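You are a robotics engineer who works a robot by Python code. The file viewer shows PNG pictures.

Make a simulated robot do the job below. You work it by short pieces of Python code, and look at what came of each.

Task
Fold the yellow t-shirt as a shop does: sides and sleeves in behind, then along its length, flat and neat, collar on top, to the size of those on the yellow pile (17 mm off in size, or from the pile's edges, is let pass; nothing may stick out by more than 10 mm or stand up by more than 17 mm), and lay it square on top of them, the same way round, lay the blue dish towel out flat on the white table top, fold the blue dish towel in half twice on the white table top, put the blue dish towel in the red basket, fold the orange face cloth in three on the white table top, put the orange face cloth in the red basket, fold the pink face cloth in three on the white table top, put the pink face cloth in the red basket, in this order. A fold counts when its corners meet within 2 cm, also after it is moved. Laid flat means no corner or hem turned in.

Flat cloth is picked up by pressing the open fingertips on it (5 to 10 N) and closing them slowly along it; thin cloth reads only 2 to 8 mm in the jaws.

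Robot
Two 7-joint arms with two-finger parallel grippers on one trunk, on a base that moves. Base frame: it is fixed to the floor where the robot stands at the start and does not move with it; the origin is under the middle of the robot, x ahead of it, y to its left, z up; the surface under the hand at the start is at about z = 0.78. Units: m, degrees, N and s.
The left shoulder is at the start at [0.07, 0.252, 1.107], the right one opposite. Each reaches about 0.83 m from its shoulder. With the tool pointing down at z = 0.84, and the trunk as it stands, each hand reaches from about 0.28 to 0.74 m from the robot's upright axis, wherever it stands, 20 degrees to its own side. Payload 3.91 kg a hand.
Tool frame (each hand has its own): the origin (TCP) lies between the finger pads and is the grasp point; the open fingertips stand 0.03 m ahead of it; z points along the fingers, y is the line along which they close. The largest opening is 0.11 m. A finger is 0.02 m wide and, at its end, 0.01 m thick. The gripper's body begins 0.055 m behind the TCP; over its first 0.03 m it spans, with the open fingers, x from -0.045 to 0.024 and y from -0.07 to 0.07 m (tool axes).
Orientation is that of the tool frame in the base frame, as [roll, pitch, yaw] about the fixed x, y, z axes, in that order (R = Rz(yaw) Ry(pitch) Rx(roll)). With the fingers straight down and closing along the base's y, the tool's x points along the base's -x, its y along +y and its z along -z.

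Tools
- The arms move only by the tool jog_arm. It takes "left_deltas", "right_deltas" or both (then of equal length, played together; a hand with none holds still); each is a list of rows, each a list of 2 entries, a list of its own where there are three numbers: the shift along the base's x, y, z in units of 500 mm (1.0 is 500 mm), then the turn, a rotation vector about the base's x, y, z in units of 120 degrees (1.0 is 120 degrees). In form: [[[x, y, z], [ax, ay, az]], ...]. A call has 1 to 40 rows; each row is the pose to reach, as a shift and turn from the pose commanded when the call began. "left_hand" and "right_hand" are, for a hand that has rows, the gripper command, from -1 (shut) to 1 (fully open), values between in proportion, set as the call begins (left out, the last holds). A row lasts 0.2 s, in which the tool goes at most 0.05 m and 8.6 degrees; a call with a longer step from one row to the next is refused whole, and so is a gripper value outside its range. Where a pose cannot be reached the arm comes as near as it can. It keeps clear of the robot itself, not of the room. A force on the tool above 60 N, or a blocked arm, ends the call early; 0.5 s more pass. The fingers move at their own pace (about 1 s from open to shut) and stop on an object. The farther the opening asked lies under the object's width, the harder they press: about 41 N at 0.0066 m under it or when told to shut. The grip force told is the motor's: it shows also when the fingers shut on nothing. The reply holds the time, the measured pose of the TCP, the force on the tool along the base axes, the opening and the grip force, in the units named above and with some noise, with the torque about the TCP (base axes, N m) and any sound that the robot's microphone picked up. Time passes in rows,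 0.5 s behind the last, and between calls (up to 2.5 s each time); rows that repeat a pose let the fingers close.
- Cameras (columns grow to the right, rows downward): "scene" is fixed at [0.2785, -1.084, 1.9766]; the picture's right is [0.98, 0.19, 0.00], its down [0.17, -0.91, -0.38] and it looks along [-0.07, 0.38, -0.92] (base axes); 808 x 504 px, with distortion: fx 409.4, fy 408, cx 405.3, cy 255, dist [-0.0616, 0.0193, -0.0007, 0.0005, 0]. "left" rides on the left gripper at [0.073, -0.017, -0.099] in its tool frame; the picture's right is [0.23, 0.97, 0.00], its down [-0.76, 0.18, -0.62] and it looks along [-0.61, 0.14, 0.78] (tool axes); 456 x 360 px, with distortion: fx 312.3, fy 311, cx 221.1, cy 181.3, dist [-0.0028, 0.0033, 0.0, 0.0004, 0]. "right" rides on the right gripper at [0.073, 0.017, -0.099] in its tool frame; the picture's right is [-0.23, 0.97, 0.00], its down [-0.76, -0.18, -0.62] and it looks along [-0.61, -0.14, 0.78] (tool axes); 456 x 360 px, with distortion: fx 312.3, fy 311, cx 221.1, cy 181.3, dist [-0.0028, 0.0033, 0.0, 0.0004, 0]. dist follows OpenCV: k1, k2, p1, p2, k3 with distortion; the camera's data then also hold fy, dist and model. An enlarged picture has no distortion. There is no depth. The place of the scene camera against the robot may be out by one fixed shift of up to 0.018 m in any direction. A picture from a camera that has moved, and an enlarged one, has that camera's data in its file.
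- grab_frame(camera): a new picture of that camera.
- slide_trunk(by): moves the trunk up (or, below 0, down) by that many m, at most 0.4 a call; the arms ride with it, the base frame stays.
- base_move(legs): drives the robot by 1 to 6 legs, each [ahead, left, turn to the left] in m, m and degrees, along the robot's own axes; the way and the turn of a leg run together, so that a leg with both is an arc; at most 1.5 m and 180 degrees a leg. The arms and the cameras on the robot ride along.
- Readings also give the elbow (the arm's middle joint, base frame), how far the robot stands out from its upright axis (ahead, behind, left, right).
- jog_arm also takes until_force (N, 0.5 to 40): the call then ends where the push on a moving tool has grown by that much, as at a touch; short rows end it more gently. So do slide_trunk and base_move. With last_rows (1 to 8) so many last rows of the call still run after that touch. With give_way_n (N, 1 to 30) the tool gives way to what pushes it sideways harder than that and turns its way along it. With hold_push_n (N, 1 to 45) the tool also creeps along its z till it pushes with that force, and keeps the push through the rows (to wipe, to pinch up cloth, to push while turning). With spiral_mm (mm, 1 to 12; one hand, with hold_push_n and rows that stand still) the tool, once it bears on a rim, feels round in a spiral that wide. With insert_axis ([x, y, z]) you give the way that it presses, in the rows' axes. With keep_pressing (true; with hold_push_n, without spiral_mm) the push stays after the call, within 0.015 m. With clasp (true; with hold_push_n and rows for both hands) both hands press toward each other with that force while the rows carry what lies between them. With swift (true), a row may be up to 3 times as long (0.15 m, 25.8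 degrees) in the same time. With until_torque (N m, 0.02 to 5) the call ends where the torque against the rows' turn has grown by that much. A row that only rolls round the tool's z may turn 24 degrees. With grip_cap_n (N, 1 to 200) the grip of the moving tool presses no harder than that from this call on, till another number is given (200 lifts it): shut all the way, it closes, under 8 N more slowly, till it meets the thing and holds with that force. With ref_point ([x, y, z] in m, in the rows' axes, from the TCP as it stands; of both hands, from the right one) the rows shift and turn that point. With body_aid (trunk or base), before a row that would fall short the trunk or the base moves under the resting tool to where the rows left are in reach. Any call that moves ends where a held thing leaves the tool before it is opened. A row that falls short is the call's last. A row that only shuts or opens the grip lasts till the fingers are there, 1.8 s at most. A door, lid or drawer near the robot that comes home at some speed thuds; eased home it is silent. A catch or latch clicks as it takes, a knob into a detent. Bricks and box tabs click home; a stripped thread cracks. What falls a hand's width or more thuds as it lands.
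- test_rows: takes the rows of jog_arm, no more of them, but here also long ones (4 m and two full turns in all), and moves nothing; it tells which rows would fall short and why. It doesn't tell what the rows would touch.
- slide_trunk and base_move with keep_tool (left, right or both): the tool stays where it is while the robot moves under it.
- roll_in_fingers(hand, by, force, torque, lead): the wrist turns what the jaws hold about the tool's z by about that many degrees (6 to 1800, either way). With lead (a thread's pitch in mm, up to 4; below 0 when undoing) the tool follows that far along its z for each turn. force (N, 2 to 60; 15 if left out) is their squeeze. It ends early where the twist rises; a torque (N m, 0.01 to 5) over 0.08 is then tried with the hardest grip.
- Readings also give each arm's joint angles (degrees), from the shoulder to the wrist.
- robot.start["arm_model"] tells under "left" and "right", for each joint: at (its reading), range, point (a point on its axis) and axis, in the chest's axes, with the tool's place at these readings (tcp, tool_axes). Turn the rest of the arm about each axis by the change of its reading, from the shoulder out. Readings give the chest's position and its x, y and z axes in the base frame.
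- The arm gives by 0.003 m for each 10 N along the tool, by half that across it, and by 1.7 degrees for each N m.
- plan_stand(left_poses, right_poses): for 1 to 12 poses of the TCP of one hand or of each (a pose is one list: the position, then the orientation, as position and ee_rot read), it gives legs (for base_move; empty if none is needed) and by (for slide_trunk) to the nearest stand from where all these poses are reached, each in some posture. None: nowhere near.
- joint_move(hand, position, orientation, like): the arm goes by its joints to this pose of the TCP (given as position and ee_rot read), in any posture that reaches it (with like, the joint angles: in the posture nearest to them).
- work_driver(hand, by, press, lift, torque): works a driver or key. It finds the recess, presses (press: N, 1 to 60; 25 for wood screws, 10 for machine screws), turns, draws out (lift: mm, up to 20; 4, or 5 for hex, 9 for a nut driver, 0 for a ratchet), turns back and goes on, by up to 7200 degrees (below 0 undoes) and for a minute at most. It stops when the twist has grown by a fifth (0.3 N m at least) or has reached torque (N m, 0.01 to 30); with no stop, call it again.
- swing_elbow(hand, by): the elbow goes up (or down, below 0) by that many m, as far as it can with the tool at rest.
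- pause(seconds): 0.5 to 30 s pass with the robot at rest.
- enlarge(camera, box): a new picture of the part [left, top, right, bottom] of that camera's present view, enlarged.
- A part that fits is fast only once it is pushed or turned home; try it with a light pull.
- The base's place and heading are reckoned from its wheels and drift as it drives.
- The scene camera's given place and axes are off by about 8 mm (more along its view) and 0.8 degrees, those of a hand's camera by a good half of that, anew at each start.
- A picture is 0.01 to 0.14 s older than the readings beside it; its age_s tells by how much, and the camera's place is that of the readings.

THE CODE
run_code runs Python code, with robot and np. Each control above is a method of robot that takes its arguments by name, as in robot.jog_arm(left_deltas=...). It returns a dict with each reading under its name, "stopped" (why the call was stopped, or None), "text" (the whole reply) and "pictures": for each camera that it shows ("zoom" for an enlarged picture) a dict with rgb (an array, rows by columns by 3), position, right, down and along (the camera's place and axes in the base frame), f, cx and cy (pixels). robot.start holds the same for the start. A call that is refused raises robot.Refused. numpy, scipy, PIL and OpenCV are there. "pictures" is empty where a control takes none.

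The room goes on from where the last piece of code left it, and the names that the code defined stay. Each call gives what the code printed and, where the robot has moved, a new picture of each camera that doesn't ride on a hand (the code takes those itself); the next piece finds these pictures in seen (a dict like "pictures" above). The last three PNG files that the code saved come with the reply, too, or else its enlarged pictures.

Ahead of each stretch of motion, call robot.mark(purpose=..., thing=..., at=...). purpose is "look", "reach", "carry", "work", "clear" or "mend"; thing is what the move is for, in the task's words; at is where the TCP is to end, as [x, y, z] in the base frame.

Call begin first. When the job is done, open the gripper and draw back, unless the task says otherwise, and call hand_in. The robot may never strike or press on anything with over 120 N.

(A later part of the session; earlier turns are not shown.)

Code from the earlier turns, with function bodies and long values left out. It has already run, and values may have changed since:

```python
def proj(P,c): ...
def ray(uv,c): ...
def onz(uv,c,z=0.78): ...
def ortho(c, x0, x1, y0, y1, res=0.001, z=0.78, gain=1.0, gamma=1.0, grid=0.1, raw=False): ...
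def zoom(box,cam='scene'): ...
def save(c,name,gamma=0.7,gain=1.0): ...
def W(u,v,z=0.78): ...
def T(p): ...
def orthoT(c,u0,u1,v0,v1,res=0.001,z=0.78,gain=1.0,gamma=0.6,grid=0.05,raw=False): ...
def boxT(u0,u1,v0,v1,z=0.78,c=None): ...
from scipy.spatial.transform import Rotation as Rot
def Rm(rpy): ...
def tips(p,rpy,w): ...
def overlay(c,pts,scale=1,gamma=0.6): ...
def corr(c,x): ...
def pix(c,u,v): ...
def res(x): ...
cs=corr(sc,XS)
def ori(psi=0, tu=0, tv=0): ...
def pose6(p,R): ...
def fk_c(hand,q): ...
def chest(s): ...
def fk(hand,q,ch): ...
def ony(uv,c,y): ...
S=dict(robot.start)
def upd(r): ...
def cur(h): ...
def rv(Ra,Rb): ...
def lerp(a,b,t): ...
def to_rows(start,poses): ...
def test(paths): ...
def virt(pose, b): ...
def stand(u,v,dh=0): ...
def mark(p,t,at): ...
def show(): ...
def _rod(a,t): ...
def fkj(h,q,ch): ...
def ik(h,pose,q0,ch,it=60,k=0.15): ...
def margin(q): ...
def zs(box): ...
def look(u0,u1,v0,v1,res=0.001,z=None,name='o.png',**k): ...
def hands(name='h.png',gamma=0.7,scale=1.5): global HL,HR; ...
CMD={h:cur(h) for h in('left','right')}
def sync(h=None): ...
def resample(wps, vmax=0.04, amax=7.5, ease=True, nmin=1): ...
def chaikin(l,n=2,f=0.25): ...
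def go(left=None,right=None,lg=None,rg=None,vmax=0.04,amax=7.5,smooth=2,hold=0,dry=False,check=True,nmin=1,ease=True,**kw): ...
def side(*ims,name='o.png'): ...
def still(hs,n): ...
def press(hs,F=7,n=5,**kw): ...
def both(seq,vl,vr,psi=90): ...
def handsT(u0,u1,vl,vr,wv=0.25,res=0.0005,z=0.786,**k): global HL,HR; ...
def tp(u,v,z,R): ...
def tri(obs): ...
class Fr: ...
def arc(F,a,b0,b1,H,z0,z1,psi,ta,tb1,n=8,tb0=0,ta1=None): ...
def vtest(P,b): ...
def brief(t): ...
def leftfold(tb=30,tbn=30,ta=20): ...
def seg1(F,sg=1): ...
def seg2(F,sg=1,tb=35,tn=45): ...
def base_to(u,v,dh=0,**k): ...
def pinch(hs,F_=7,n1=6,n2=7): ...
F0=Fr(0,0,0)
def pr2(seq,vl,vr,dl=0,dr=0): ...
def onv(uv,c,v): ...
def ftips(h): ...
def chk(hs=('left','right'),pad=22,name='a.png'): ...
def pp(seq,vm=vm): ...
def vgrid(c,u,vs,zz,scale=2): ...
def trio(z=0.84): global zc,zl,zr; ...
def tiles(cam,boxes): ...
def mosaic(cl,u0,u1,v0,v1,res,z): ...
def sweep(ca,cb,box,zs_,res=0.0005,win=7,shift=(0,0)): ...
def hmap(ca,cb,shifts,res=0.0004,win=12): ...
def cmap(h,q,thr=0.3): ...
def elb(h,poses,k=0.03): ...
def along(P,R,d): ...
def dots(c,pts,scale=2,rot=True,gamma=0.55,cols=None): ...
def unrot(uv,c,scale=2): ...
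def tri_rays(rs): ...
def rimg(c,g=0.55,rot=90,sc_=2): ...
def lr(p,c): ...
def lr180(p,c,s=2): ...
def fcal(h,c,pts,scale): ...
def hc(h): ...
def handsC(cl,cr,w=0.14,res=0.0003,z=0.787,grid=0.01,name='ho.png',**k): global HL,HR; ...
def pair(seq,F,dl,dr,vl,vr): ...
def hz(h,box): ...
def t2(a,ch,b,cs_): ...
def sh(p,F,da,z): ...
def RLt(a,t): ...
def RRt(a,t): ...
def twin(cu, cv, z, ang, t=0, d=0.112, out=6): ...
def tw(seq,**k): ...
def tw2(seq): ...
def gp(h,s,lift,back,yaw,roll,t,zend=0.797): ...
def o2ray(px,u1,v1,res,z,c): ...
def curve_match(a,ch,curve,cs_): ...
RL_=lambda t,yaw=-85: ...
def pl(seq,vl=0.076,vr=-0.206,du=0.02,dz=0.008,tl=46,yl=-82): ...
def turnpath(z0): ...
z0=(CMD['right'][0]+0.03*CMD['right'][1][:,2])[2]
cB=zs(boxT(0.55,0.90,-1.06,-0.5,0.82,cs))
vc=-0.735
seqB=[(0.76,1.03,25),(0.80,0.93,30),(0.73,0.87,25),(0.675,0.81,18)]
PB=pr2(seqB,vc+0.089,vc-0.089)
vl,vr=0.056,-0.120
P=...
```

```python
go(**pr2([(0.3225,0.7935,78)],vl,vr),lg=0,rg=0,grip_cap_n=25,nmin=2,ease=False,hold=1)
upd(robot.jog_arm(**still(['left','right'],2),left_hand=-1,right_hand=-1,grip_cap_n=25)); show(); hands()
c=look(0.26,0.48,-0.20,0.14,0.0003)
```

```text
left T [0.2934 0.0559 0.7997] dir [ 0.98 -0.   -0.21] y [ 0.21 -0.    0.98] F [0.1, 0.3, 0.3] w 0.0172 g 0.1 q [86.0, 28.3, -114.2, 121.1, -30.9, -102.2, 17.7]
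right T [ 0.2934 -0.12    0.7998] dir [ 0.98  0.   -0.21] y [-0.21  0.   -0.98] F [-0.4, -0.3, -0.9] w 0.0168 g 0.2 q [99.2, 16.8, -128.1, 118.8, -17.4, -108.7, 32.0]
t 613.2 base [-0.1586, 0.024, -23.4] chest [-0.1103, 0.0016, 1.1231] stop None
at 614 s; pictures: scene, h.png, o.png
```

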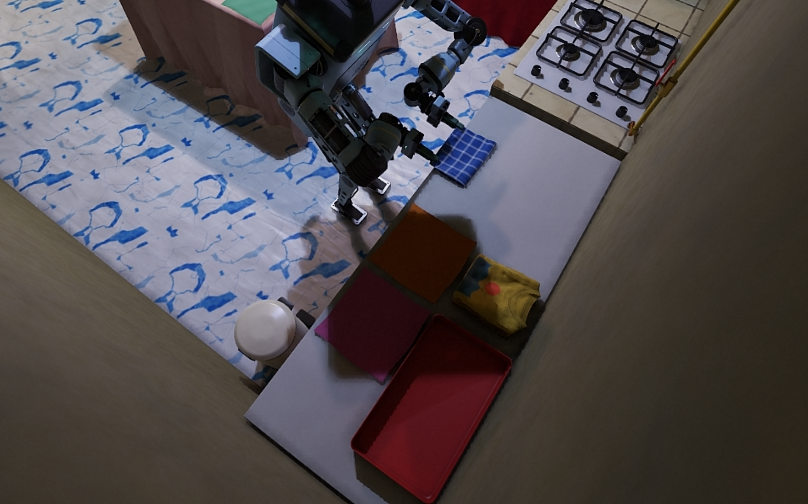

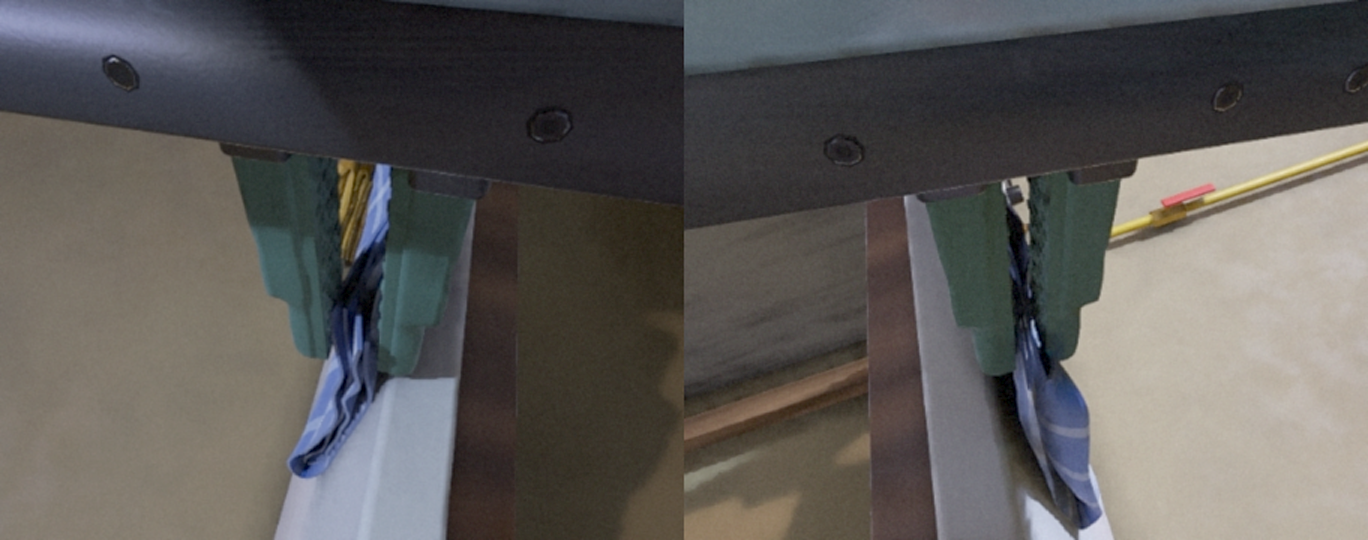

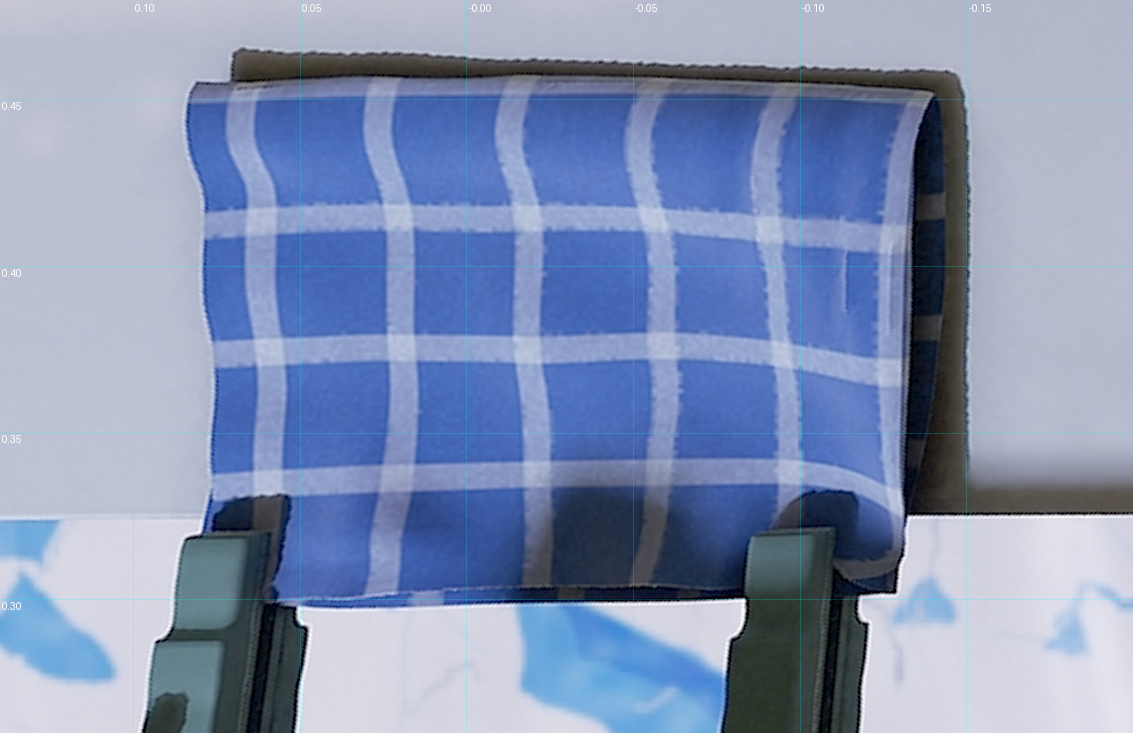

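```python
upd(robot.jog_arm(**still(['left','right'],2),left_hand=-1,right_hand=-1,grip_cap_n=25)); print(S['left_grip_width'],S['right_grip_width'],S['left_grip_force'] if 'left_grip_force' in S else '')
P=pr2([(0.335,0.82,64),(0.385,0.88,38),(0.41,0.95,22),(0.41,1.05,20)],vl,vr)
mark('carry','blue dish towel',F0.tip(0.675,-0.82,0.81,90,18)[0])
go(**P,vmax=0.028,amax=6.5); show(); hands()
cS=zs([400,60,540,200]); rimg(cS,0.5,0,1).save('o.png')
```

```text
0.0043 0.0047 
left T [0.4    0.0557 1.0782] dir [ 0.34 -0.01 -0.94] y [ 0.94 -0.    0.34] F [-0.1, -0.5, 0.1] w 0.0043 g 25.0 q [124.8, 26.2, -73.9, 97.7, 78.9, -101.2, -21.0]
right T [ 0.3998 -0.1198  1.0781] dir [ 0.34  0.   -0.94] y [-0.94 -0.   -0.34] F [-0.1, 0.3, -0.4] w 0.0047 g 27.7 q [131.2, 22.9, -82.4, 94.7, 83.7, -95.1, -19.5]
t 617.8 base [-0.1586, 0.024, -23.4] chest [-0.1109, 0.0018, 1.1257] stop None
at 619 s; pictures: scene, h.png, o.png
```

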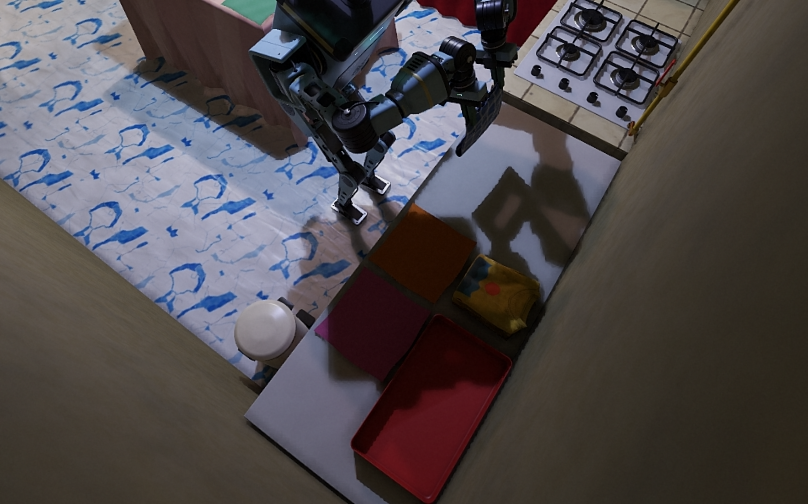

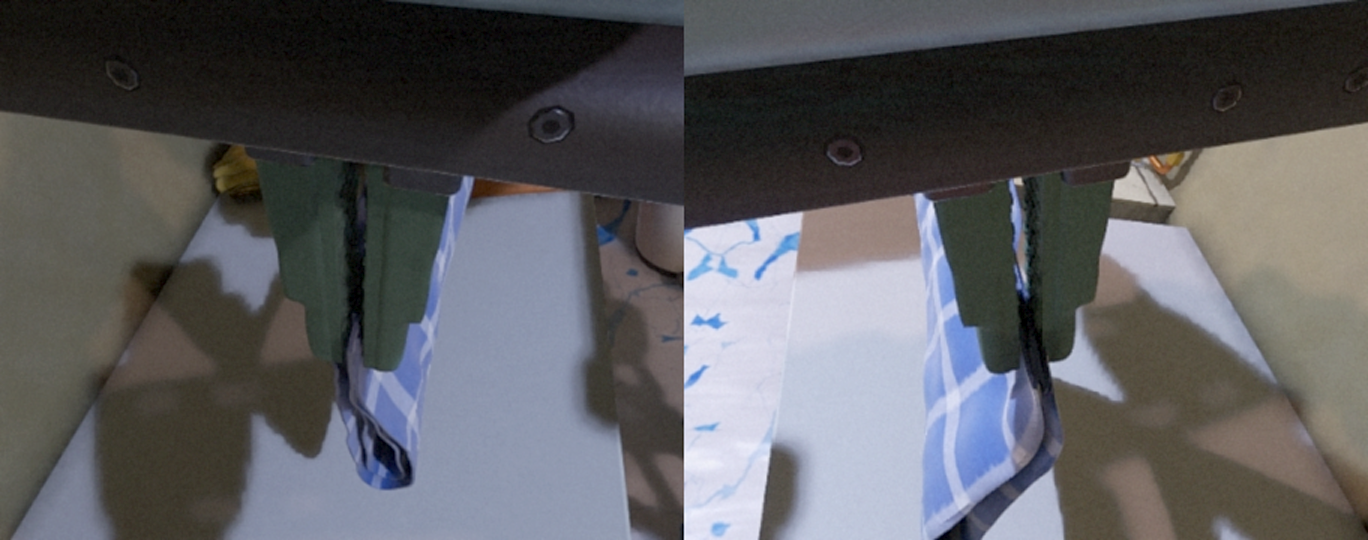

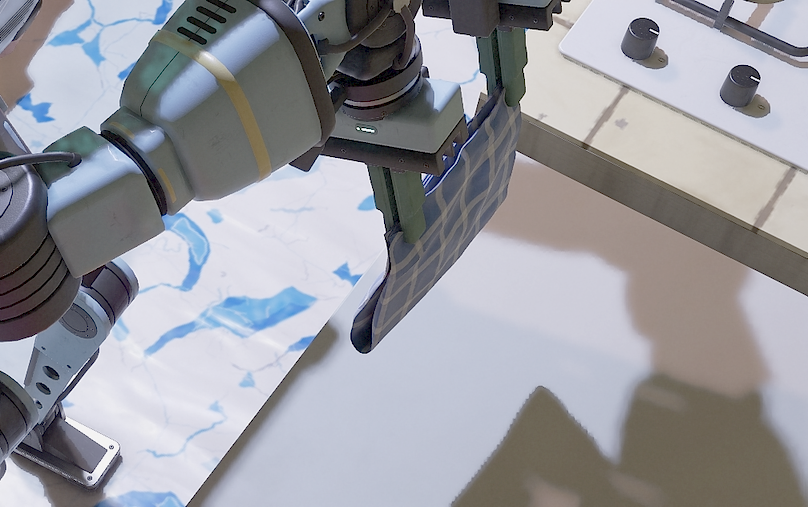

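```python
print(S['stands out'], T(S['right_elbow']) if 'right_elbow' in S else [k for k in S if 'elbow' in k])
vc=-0.745; hw=(vl-vr)/2
seqB=[(0.76,1.03,22),(0.80,0.925,28),(0.74,0.865,24),(0.68,0.80,20)]
PB=pr2(seqB,vc+hw,vc-hw)
print(vtest(PB,stand(0.09,-0.53,-14)))
base_to(0.09,-0.53,-14); show(); print(S['stands out'])
elb('right',PB['right']); elb('left',PB['left']); hands()
```

```text
[0.59, 0.3, 0.44, 0.42] [ 0.22075461 -0.39870793  1.1901    ]
every row is in reach
STOPPED stopped in leg 1: the robot was blocked (the scanner: something stands in the base's way); the commanded pose is now the measured one
base at [ 0.045 -0.433  0.   ] -23.3
left T [ 0.598  -0.3377  1.0781] dir [ 0.34 -0.   -0.94] y [ 0.94 -0.    0.34] F [-0.1, -0.6, 0.1] w 0.0043 g 24.7 q [124.8, 26.2, -73.9, 97.8, 78.9, -101.2, -21.0]
right T [ 0.598  -0.5133  1.078 ] dir [ 0.34  0.   -0.94] y [-0.94 -0.   -0.34] F [0.0, 0.4, -0.6] w 0.0047 g 27.3 q [131.2, 23.0, -82.4, 94.8, 83.7, -95.1, -19.4]
t 628.1 base [-0.1267, -0.4169, -23.3] chest [-0.081, -0.4394, 1.1259] stop stopped in leg 1: the robot was blocked (the scanner: something stands in the base's way); the commanded pose is now the measured one
[0.59, 0.3, 0.44, 0.42]
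right [126.  40. -80.  55.  81. -84. -76.] 0.0 elbow [ 0.382 -0.88   1.157] wrist [ 0.678 -0.833  1.234]
right [114.  38. -79.  51.  75. -67. -76.] 0.0 elbow [ 0.391 -0.871  1.1  ] wrist [ 0.697 -0.833  1.119]
right [107.  47. -79.  69.  73. -67. -67.] 0.0 elbow [ 0.353 -0.915  1.072] wrist [ 0.651 -0.833  1.066]
right [ 99.  54. -79.  81.  70. -66. -61.] 0.0 elbow [ 0.319 -0.942  1.048] wrist [ 0.605 -0.833  1.007]
left [129. -23. -80.   2.  70. -79. -47.] 0.2328 elbow [ 0.403 -0.344  1.174] wrist [ 0.689 -0.448  1.222]
left [116. -23. -88.   2.  64. -66. -44.] 0.2462 elbow [ 0.408 -0.344  1.106] wrist [ 0.698 -0.449  1.095]
left [112. -23. -88.   2.  64. -67. -42.] 0.2535 elbow [ 0.406 -0.344  1.083] wrist [ 0.695 -0.449  1.048]
left [106. -23. -91.  26.  62. -71. -28.] 0.119 elbow [ 0.401 -0.344  1.05 ] wrist [ 0.619 -0.556  0.997]
at 628 s; pictures: scene, h.png
```

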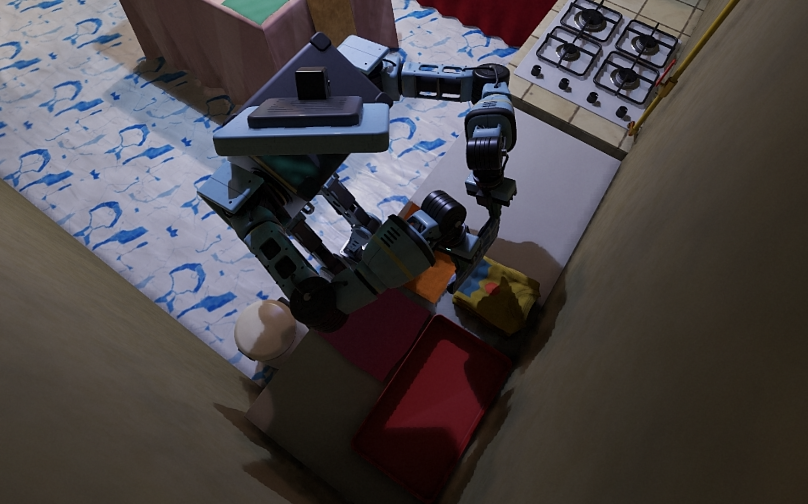

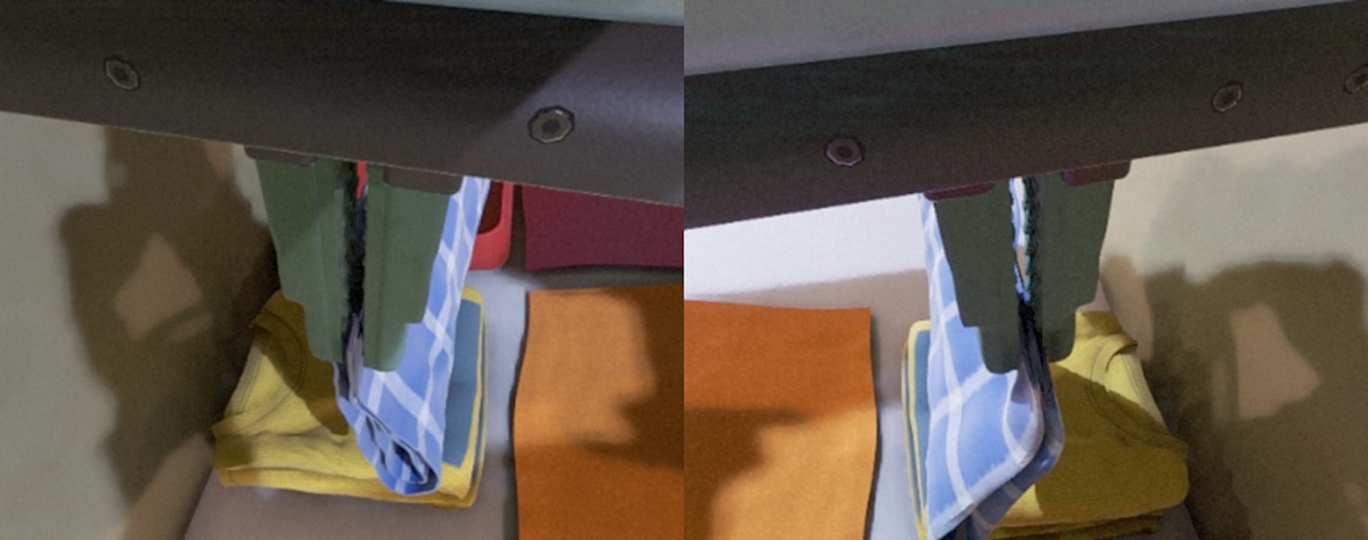

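```python
for z in(0.0,0.25,0.35,0.45):
    print(z,[T(onz(p,cs,z)).round(2)[:2].tolist() for p in[(265,329),(265,299),(296,329),(285,300),(310,318),(262,385)]])
cZ=zs([215,270,340,400]); rimg(cZ,0.45,0,1).save('o.png')
vc=-0.718
seqB=[(0.74,1.03,30),(0.775,0.915,40),(0.725,0.86,30),(0.675,0.80,18)]
PB=pr2(seqB,vc+hw,vc-hw)
for b in[(0.045,-0.433,-18),(0.07,-0.425,-18),(0.07,-0.425,-22),(0.10,-0.415,-18),(0.10,-0.415,-23),(0.12,-0.41,-23)]:
    print(b,vtest(PB,stand(*b))[:170])
ps=lambda P:[list(map(float,p[0]))+list(map(float,Rot.from_matrix(p[1]).as_euler('xyz',degrees=True))) for p in P]
print(robot.plan_stand(left_poses=ps(PB['left']),right_poses=ps(PB['right']))['text'])
```

```text
0.0 [[-0.09, -0.89], [-0.19, -0.78], [0.04, -0.81], [-0.1, -0.73], [0.06, -0.73], [0.08, -1.1]]
0.25 [[0.01, -0.89], [-0.08, -0.79], [0.12, -0.82], [-0.0, -0.74], [0.14, -0.74], [0.15, -1.07]]
0.35 [[0.05, -0.89], [-0.03, -0.8], [0.15, -0.82], [0.04, -0.75], [0.17, -0.75], [0.18, -1.06]]
0.45 [[0.09, -0.89], [0.01, -0.8], [0.19, -0.82], [0.08, -0.76], [0.2, -0.76], [0.21, -1.05]]
(0.045, -0.433, -18) every row is in reach
(0.07, -0.425, -18) every row is in reach
(0.07, -0.425, -22) every row is in reach
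(0.1, -0.415, -18) every row is in reach
(0.1, -0.415, -23) every row is in reach
(0.12, -0.41, -23) every row is in reach
legs: [[0.15, 0.0, 0.0], [0.0, 0.0, -30.0]]
by: 0.0
at 628 s; pictures: scene, o.png
```

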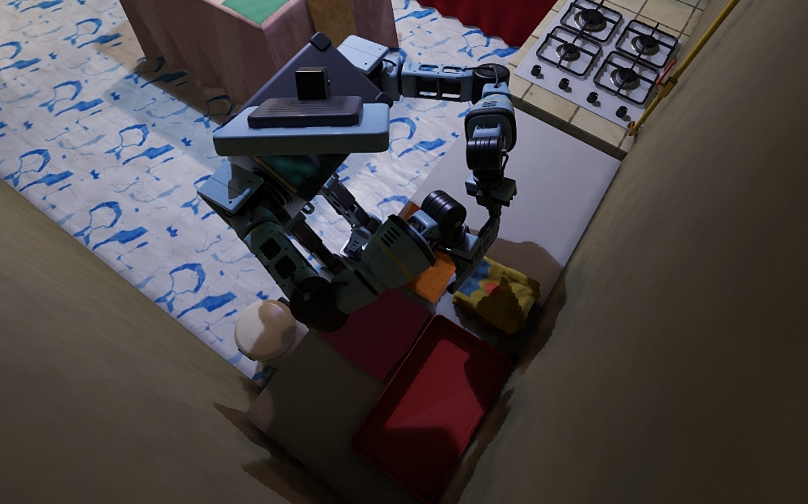

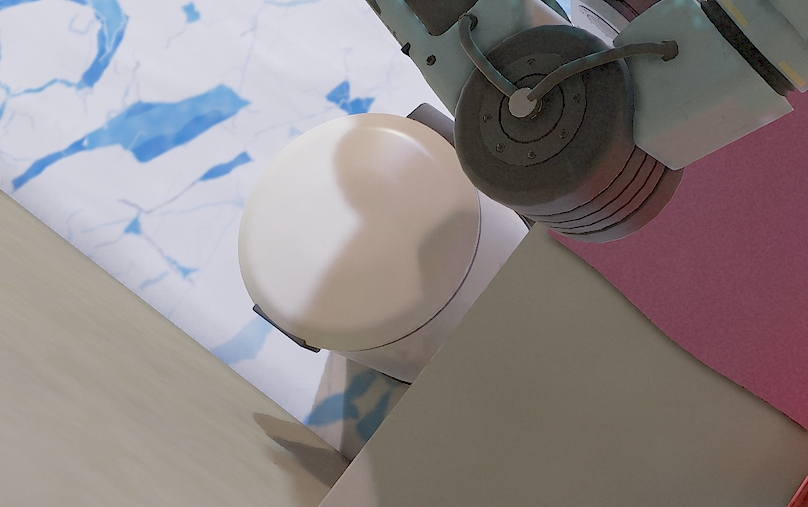

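```python
base_to(0.09,-0.418,-20); show(); print(S['stands out'])
elb('right',PB['right']); elb('left',PB['left'])
cB=zs(boxT(0.55,0.90,-1.06,-0.5,0.82,cs)); hands()
print([T(cur(h)[0]+0.03*cur(h)[1][:,2]).round(4) for h in('left','right')])
```

```text
base at [ 0.089 -0.42   0.   ] -42.2
left T [ 0.6446 -0.5101  1.0778] dir [ 0.32 -0.12 -0.94] y [ 0.89 -0.31  0.34] F [-0.2, -0.3, 0.3] w 0.0043 g 25.1 q [124.8, 26.2, -73.9, 97.7, 78.9, -101.2, -21.0]
right T [ 0.5866 -0.676   1.078 ] dir [ 0.32 -0.11 -0.94] y [-0.89  0.31 -0.34] F [0.2, 0.2, -0.6] w 0.0047 g 27.7 q [131.2, 22.9, -82.4, 94.8, 83.7, -95.1, -19.5]
t 630.2 base [-0.0806, -0.4222, -42.2] chest [-0.0425, -0.4564, 1.1258] stop None
[0.59, 0.3, 0.44, 0.42]
right [124.  22. -79.  60.  78. -75. -71.] 0.0 elbow [ 0.338 -0.877  1.151] wrist [ 0.63  -0.806  1.22 ]
right [110.  22. -80.  62.  65. -55. -66.] 0.0 elbow [ 0.334 -0.88   1.075] wrist [ 0.634 -0.806  1.083]
right [106.  26. -80.  68.  66. -63. -65.] 0.0 elbow [ 0.319 -0.894  1.056] wrist [ 0.615 -0.806  1.05 ]
right [103.  26. -81.  69.  69. -70. -66.] 0.0 elbow [ 0.313 -0.895  1.036] wrist [ 0.607 -0.806  1.009]
left [127.   1. -85.  59.  65. -92. -14.] 0.0 elbow [ 0.541 -0.339  1.169] wrist [ 0.63  -0.63   1.221]
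left [116.   2. -92.  62.  49. -81.  -6.] 0.0 elbow [ 0.547 -0.334  1.101] wrist [ 0.634 -0.63   1.084]
left [111.   3. -90.  66.  54. -83.  -5.] 0.0 elbow [ 0.546 -0.33   1.073] wrist [ 0.615 -0.63   1.051]
left [106.   2. -89.  65.  60. -83.  -5.] 0.0 elbow [ 0.54  -0.331  1.042] wrist [ 0.607 -0.63   1.009]
[array([ 0.6543, -0.5135,  1.0496]), array([ 0.5962, -0.6794,  1.0498])]
at 631 s; pictures: scene, h.png
```

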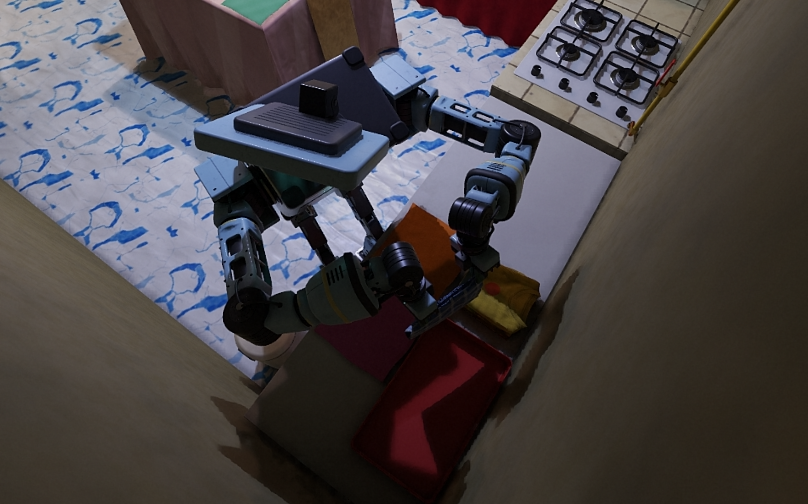

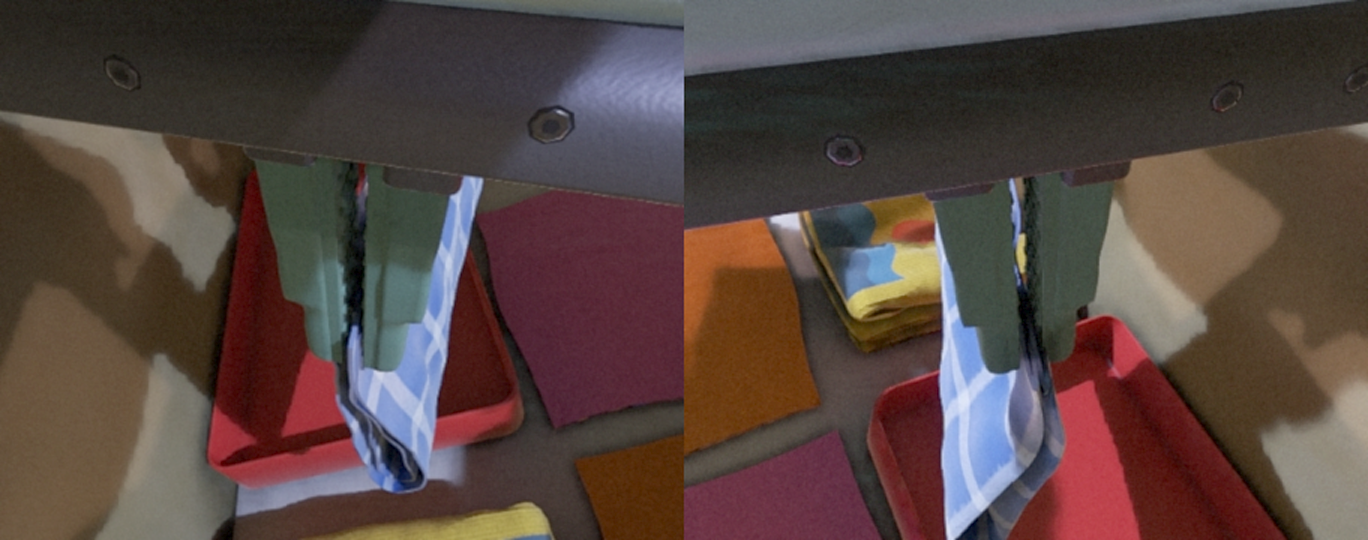

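```python
cl,cr=hc('left'),hc('right')
side(orthoT(cl,0.5,0.9,-0.9,-0.45,0.0008,0.785),orthoT(cr,0.5,0.9,-0.9,-0.45,0.0008,0.785))
for nm,c_,px in[('pinkFL L',cl,(552,427)),('orangeFR L',cl,(577,461)),('pinkFL R',cr,(836-684,432)),('orangeFR R',cr,(819-684,404))]:
    print(nm,T(onz(unrot(px,c_,1.5),c_,0.785)).round(4))
print('rim FL',tri_rays([lr180((212,462),cl,1.5),lr180((1117-684,320),cr,1.5)]))
print('rim NL',tri_rays([lr180((521,400),cl,1.5),lr180((878-684,396),cr,1.5)]))
```

```text
pinkFL L [ 0.5786 -0.5812  0.785 ]
orangeFR L [ 0.5714 -0.5531  0.785 ]
pinkFL R [ 0.5798 -0.585   0.785 ]
orangeFR R [ 0.5753 -0.5579  0.785 ]
rim FL (array([ 0.8528, -0.5994,  0.8279]), [0.0005, 0.0005])
rim NL (array([ 0.6016, -0.5875,  0.8327]), [0.0049, 0.0049])
at 634 s; pictures: o.png
```

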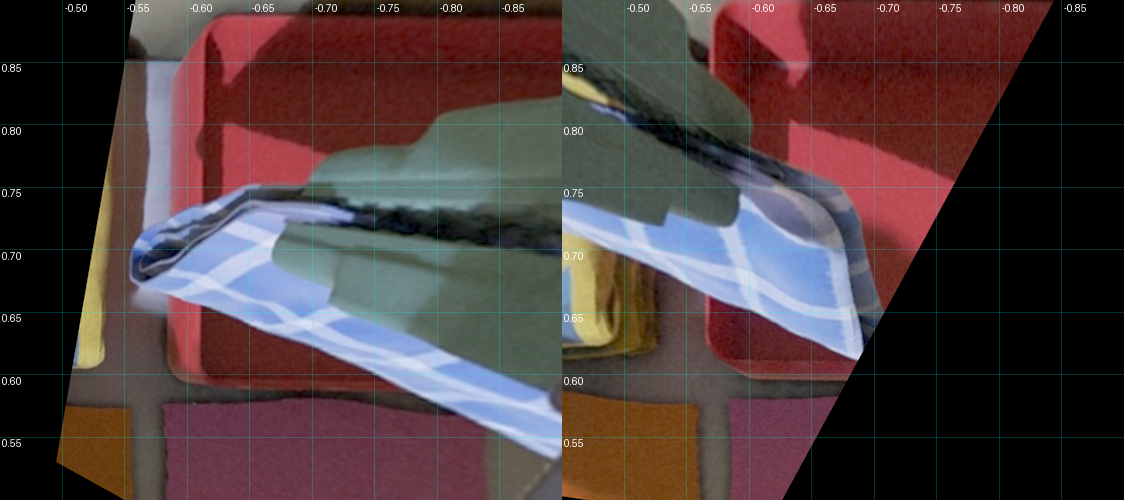

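```python
vc=-0.735
def pair(u,v,z,t,ang=0,hw=hw):
    F=Fr(u,v,ang); return F.tip(0,hw,z,-90,t),F.tip(0,-hw,z,90,t)
def pairs_(seq,**k):
    L,R=zip(*[pair(*s,**k) for s in seq]); return dict(left=list(L),right=list(R))
P1=pairs_([(0.70,-0.68,1.04,28,-8),(0.775,vc,0.99,38,0),(0.795,vc,0.93,40,0)])
go(**P1,dry=True)
mark('carry','blue dish towel',pair(0.667,vc,0.805,32)[1][0])
go(**P1,vmax=0.025,amax=5); show(); hands()
c=look(0.55,0.90,-0.95,-0.5,0.0006)
```

```text
9 rows: every row is in reach
left T [ 0.776  -0.6477  0.9532] dir [ 0.64 -0.   -0.77] y [ 0.77 -0.    0.64] F [-0.2, -0.3, 0.2] w 0.0043 g 24.6 q [116.2, -3.1, -88.9, 49.9, 48.6, -78.5, -13.2]
right T [ 0.7753 -0.824   0.9533] dir [ 0.64  0.   -0.77] y [-0.77  0.   -0.64] F [0.0, 0.3, -0.7] w 0.0047 g 28.0 q [114.0, 18.9, -83.1, 52.1, 72.7, -53.0, -73.3]
t 636.7 base [-0.0807, -0.4222, -42.3] chest [-0.0429, -0.4567, 1.1253] stop None
at 637 s; pictures: scene, h.png, o.png
```

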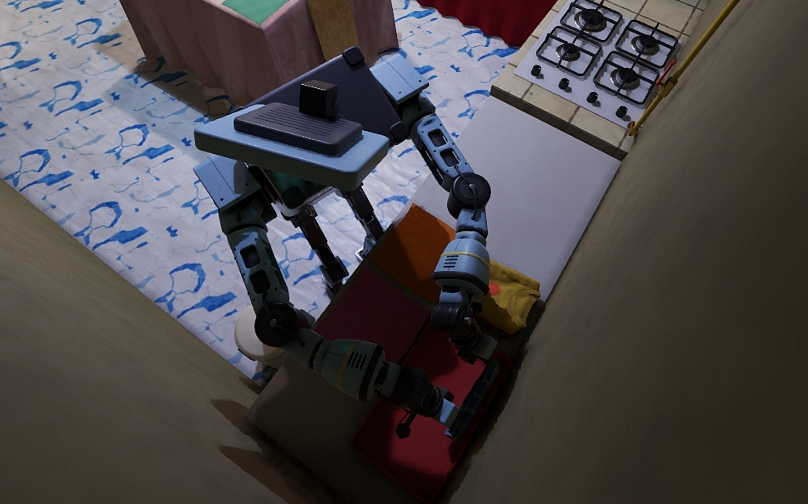

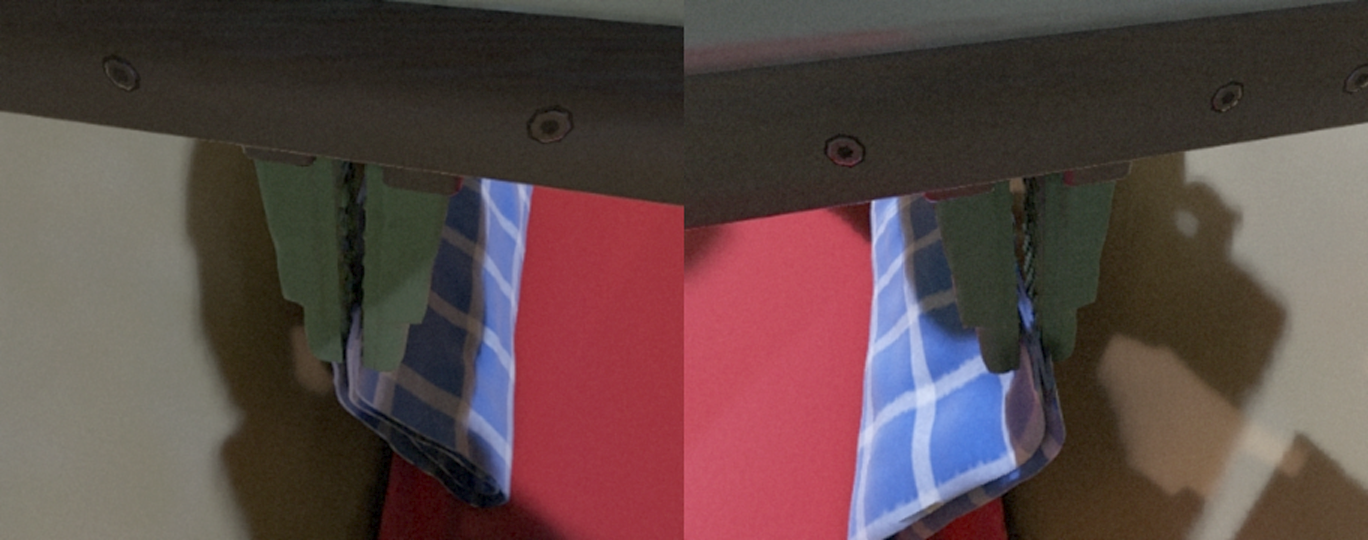

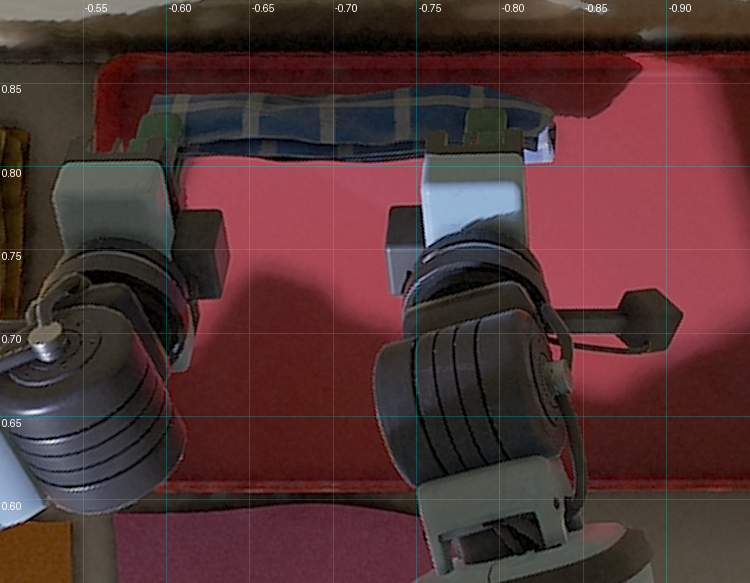

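```python
P2=pairs_([(0.783,vc,0.912,40),(0.715,vc,0.86,38),(0.662,vc,0.807,33)])
go(**P2,vmax=0.018,amax=5); show(); hands()
c=look(0.55,0.90,-0.95,-0.5,0.0006)
```

```text
left T [ 0.645  -0.6471  0.8329] dir [ 0.55 -0.   -0.84] y [0.84 0.   0.55] F [0.2, -0.3, 0.8] w 0.0043 g 25.5 q [105.8, 0.2, -94.9, 73.6, 46.0, -85.4, 8.1]
right T [ 0.6448 -0.8234  0.832 ] dir [ 0.55  0.   -0.84] y [-0.84  0.   -0.55] F [-0.6, -0.2, -0.4] w 0.0047 g 27.6 q [103.7, 38.3, -89.3, 86.2, 59.5, -52.8, -52.9]
t 640.1 base [-0.0806, -0.4222, -42.3] chest [-0.0429, -0.4566, 1.1262] stop None
at 640 s; pictures: scene, h.png, o.png
```

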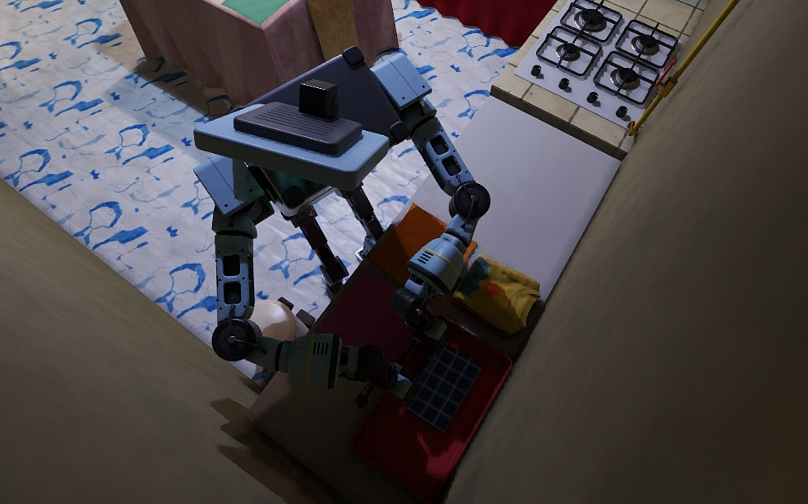

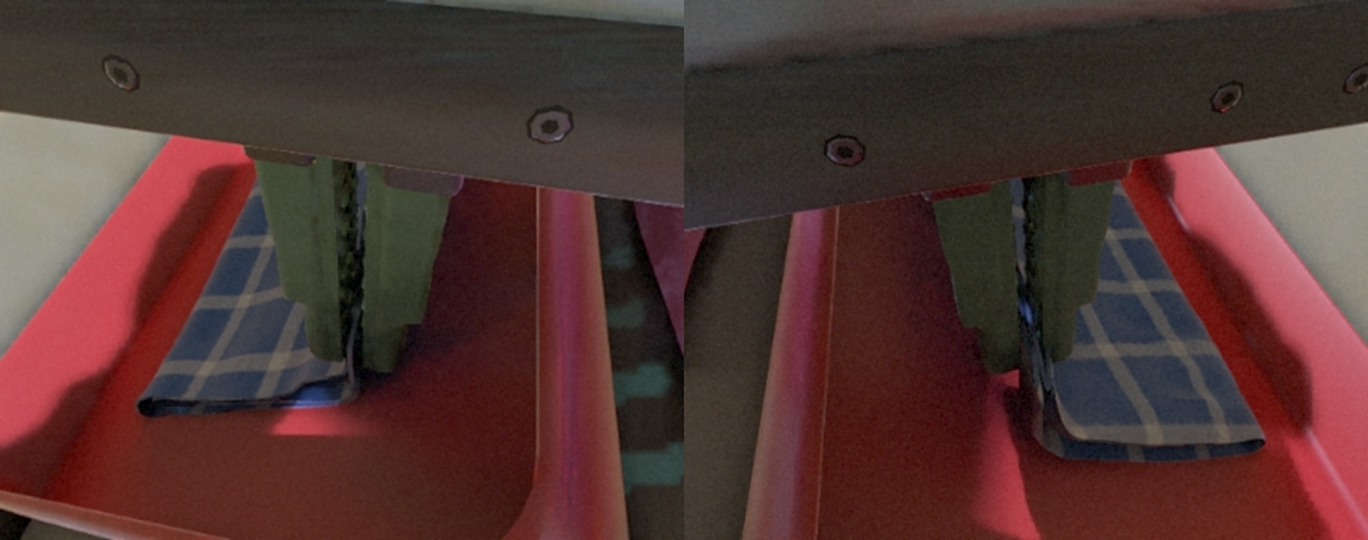

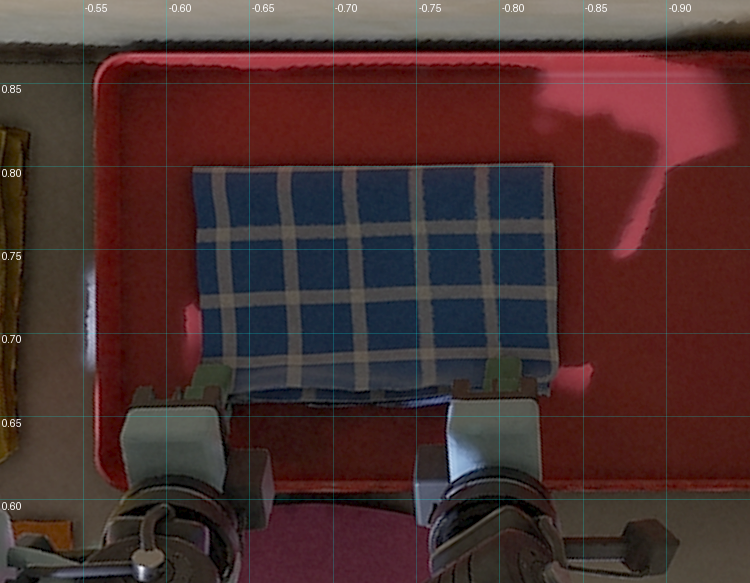

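```python
Lf,Rf=CMD['left'],CMD['right']
mark('clear','blue dish towel',pair(0.62,vc,0.92,25)[1][0])
go(left=[Lf],right=[Rf],lg=0.026,rg=0.026,nmin=2,check=False)
go(**pairs_([(0.640,vc,0.826,31),(0.625,vc,0.86,28),(0.615,vc,0.91,24)]),vmax=0.018); show(); hands()
c=look(0.55,0.90,-0.95,-0.5,0.0006)
```

```text
left T [ 0.6018 -0.6468  0.938 ] dir [ 0.41 -0.   -0.91] y [ 0.91 -0.    0.41] F [0.2, 0.0, 0.3] w 0.0265 g 0.1 q [113.7, 1.3, -84.7, 81.3, 60.4, -97.7, 6.4]
right T [ 0.6025 -0.8232  0.9371] dir [ 0.41  0.   -0.91] y [-0.91  0.   -0.41] F [-0.4, -0.5, -0.5] w 0.0257 g 0.1 q [115.3, 42.8, -86.3, 94.8, 74.7, -71.4, -55.8]
t 642.9 base [-0.0806, -0.4222, -42.3] chest [-0.0428, -0.4567, 1.1257] stop None
at 643 s; pictures: scene, h.png, o.png
```

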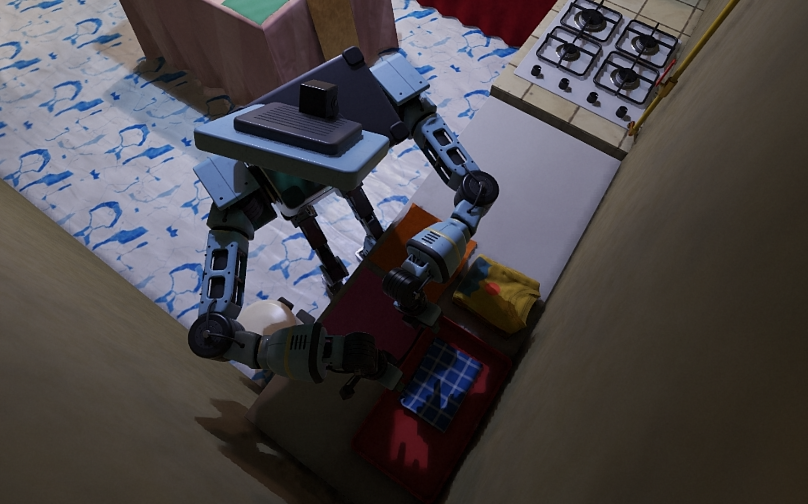

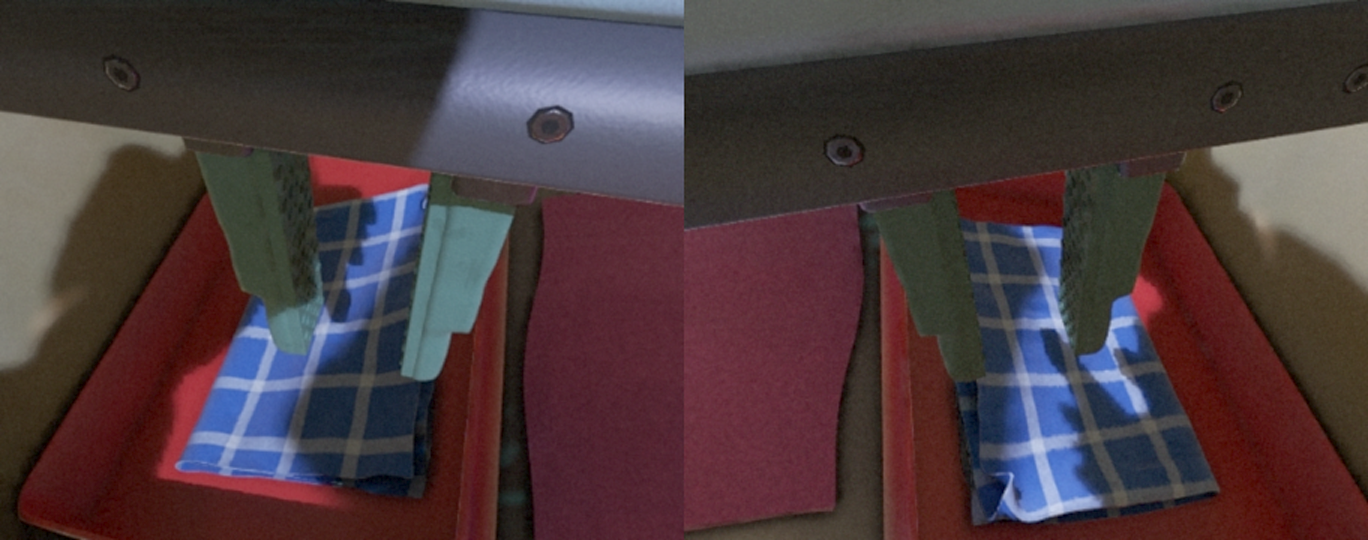

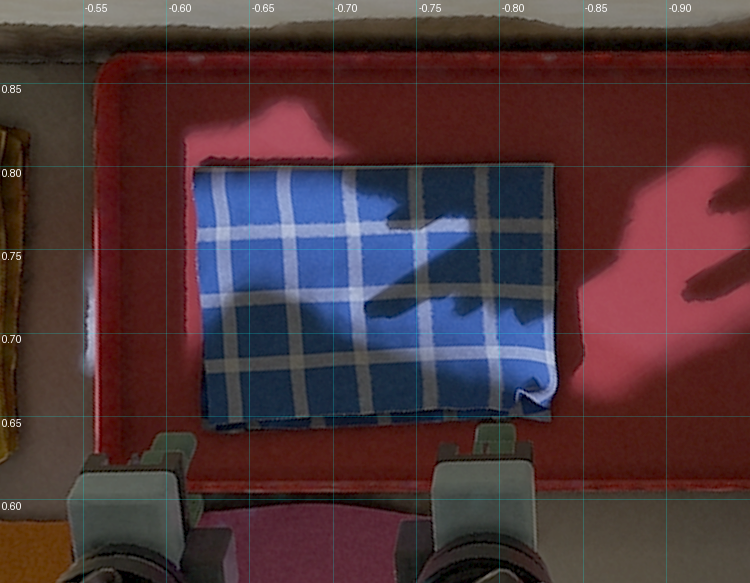

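```python
a=hz('left',[150,10,230,80]); b=hz('right',[215,0,295,65])
side(orthoT(a,0.61,0.70,-0.68,-0.59,0.00015,0.79,gamma=0.4,grid=0.01),orthoT(b,0.61,0.70,-0.88,-0.79,0.00015,0.79,gamma=0.4,grid=0.01))
c=zs(boxT(0.62,0.69,-0.67,-0.59,0.79,cs)); side(rimg(a,0.4,180,2),rimg(c,0.35,0,1),name='s.png')
```

```text
at 643 s; pictures: o.png, s.png
```

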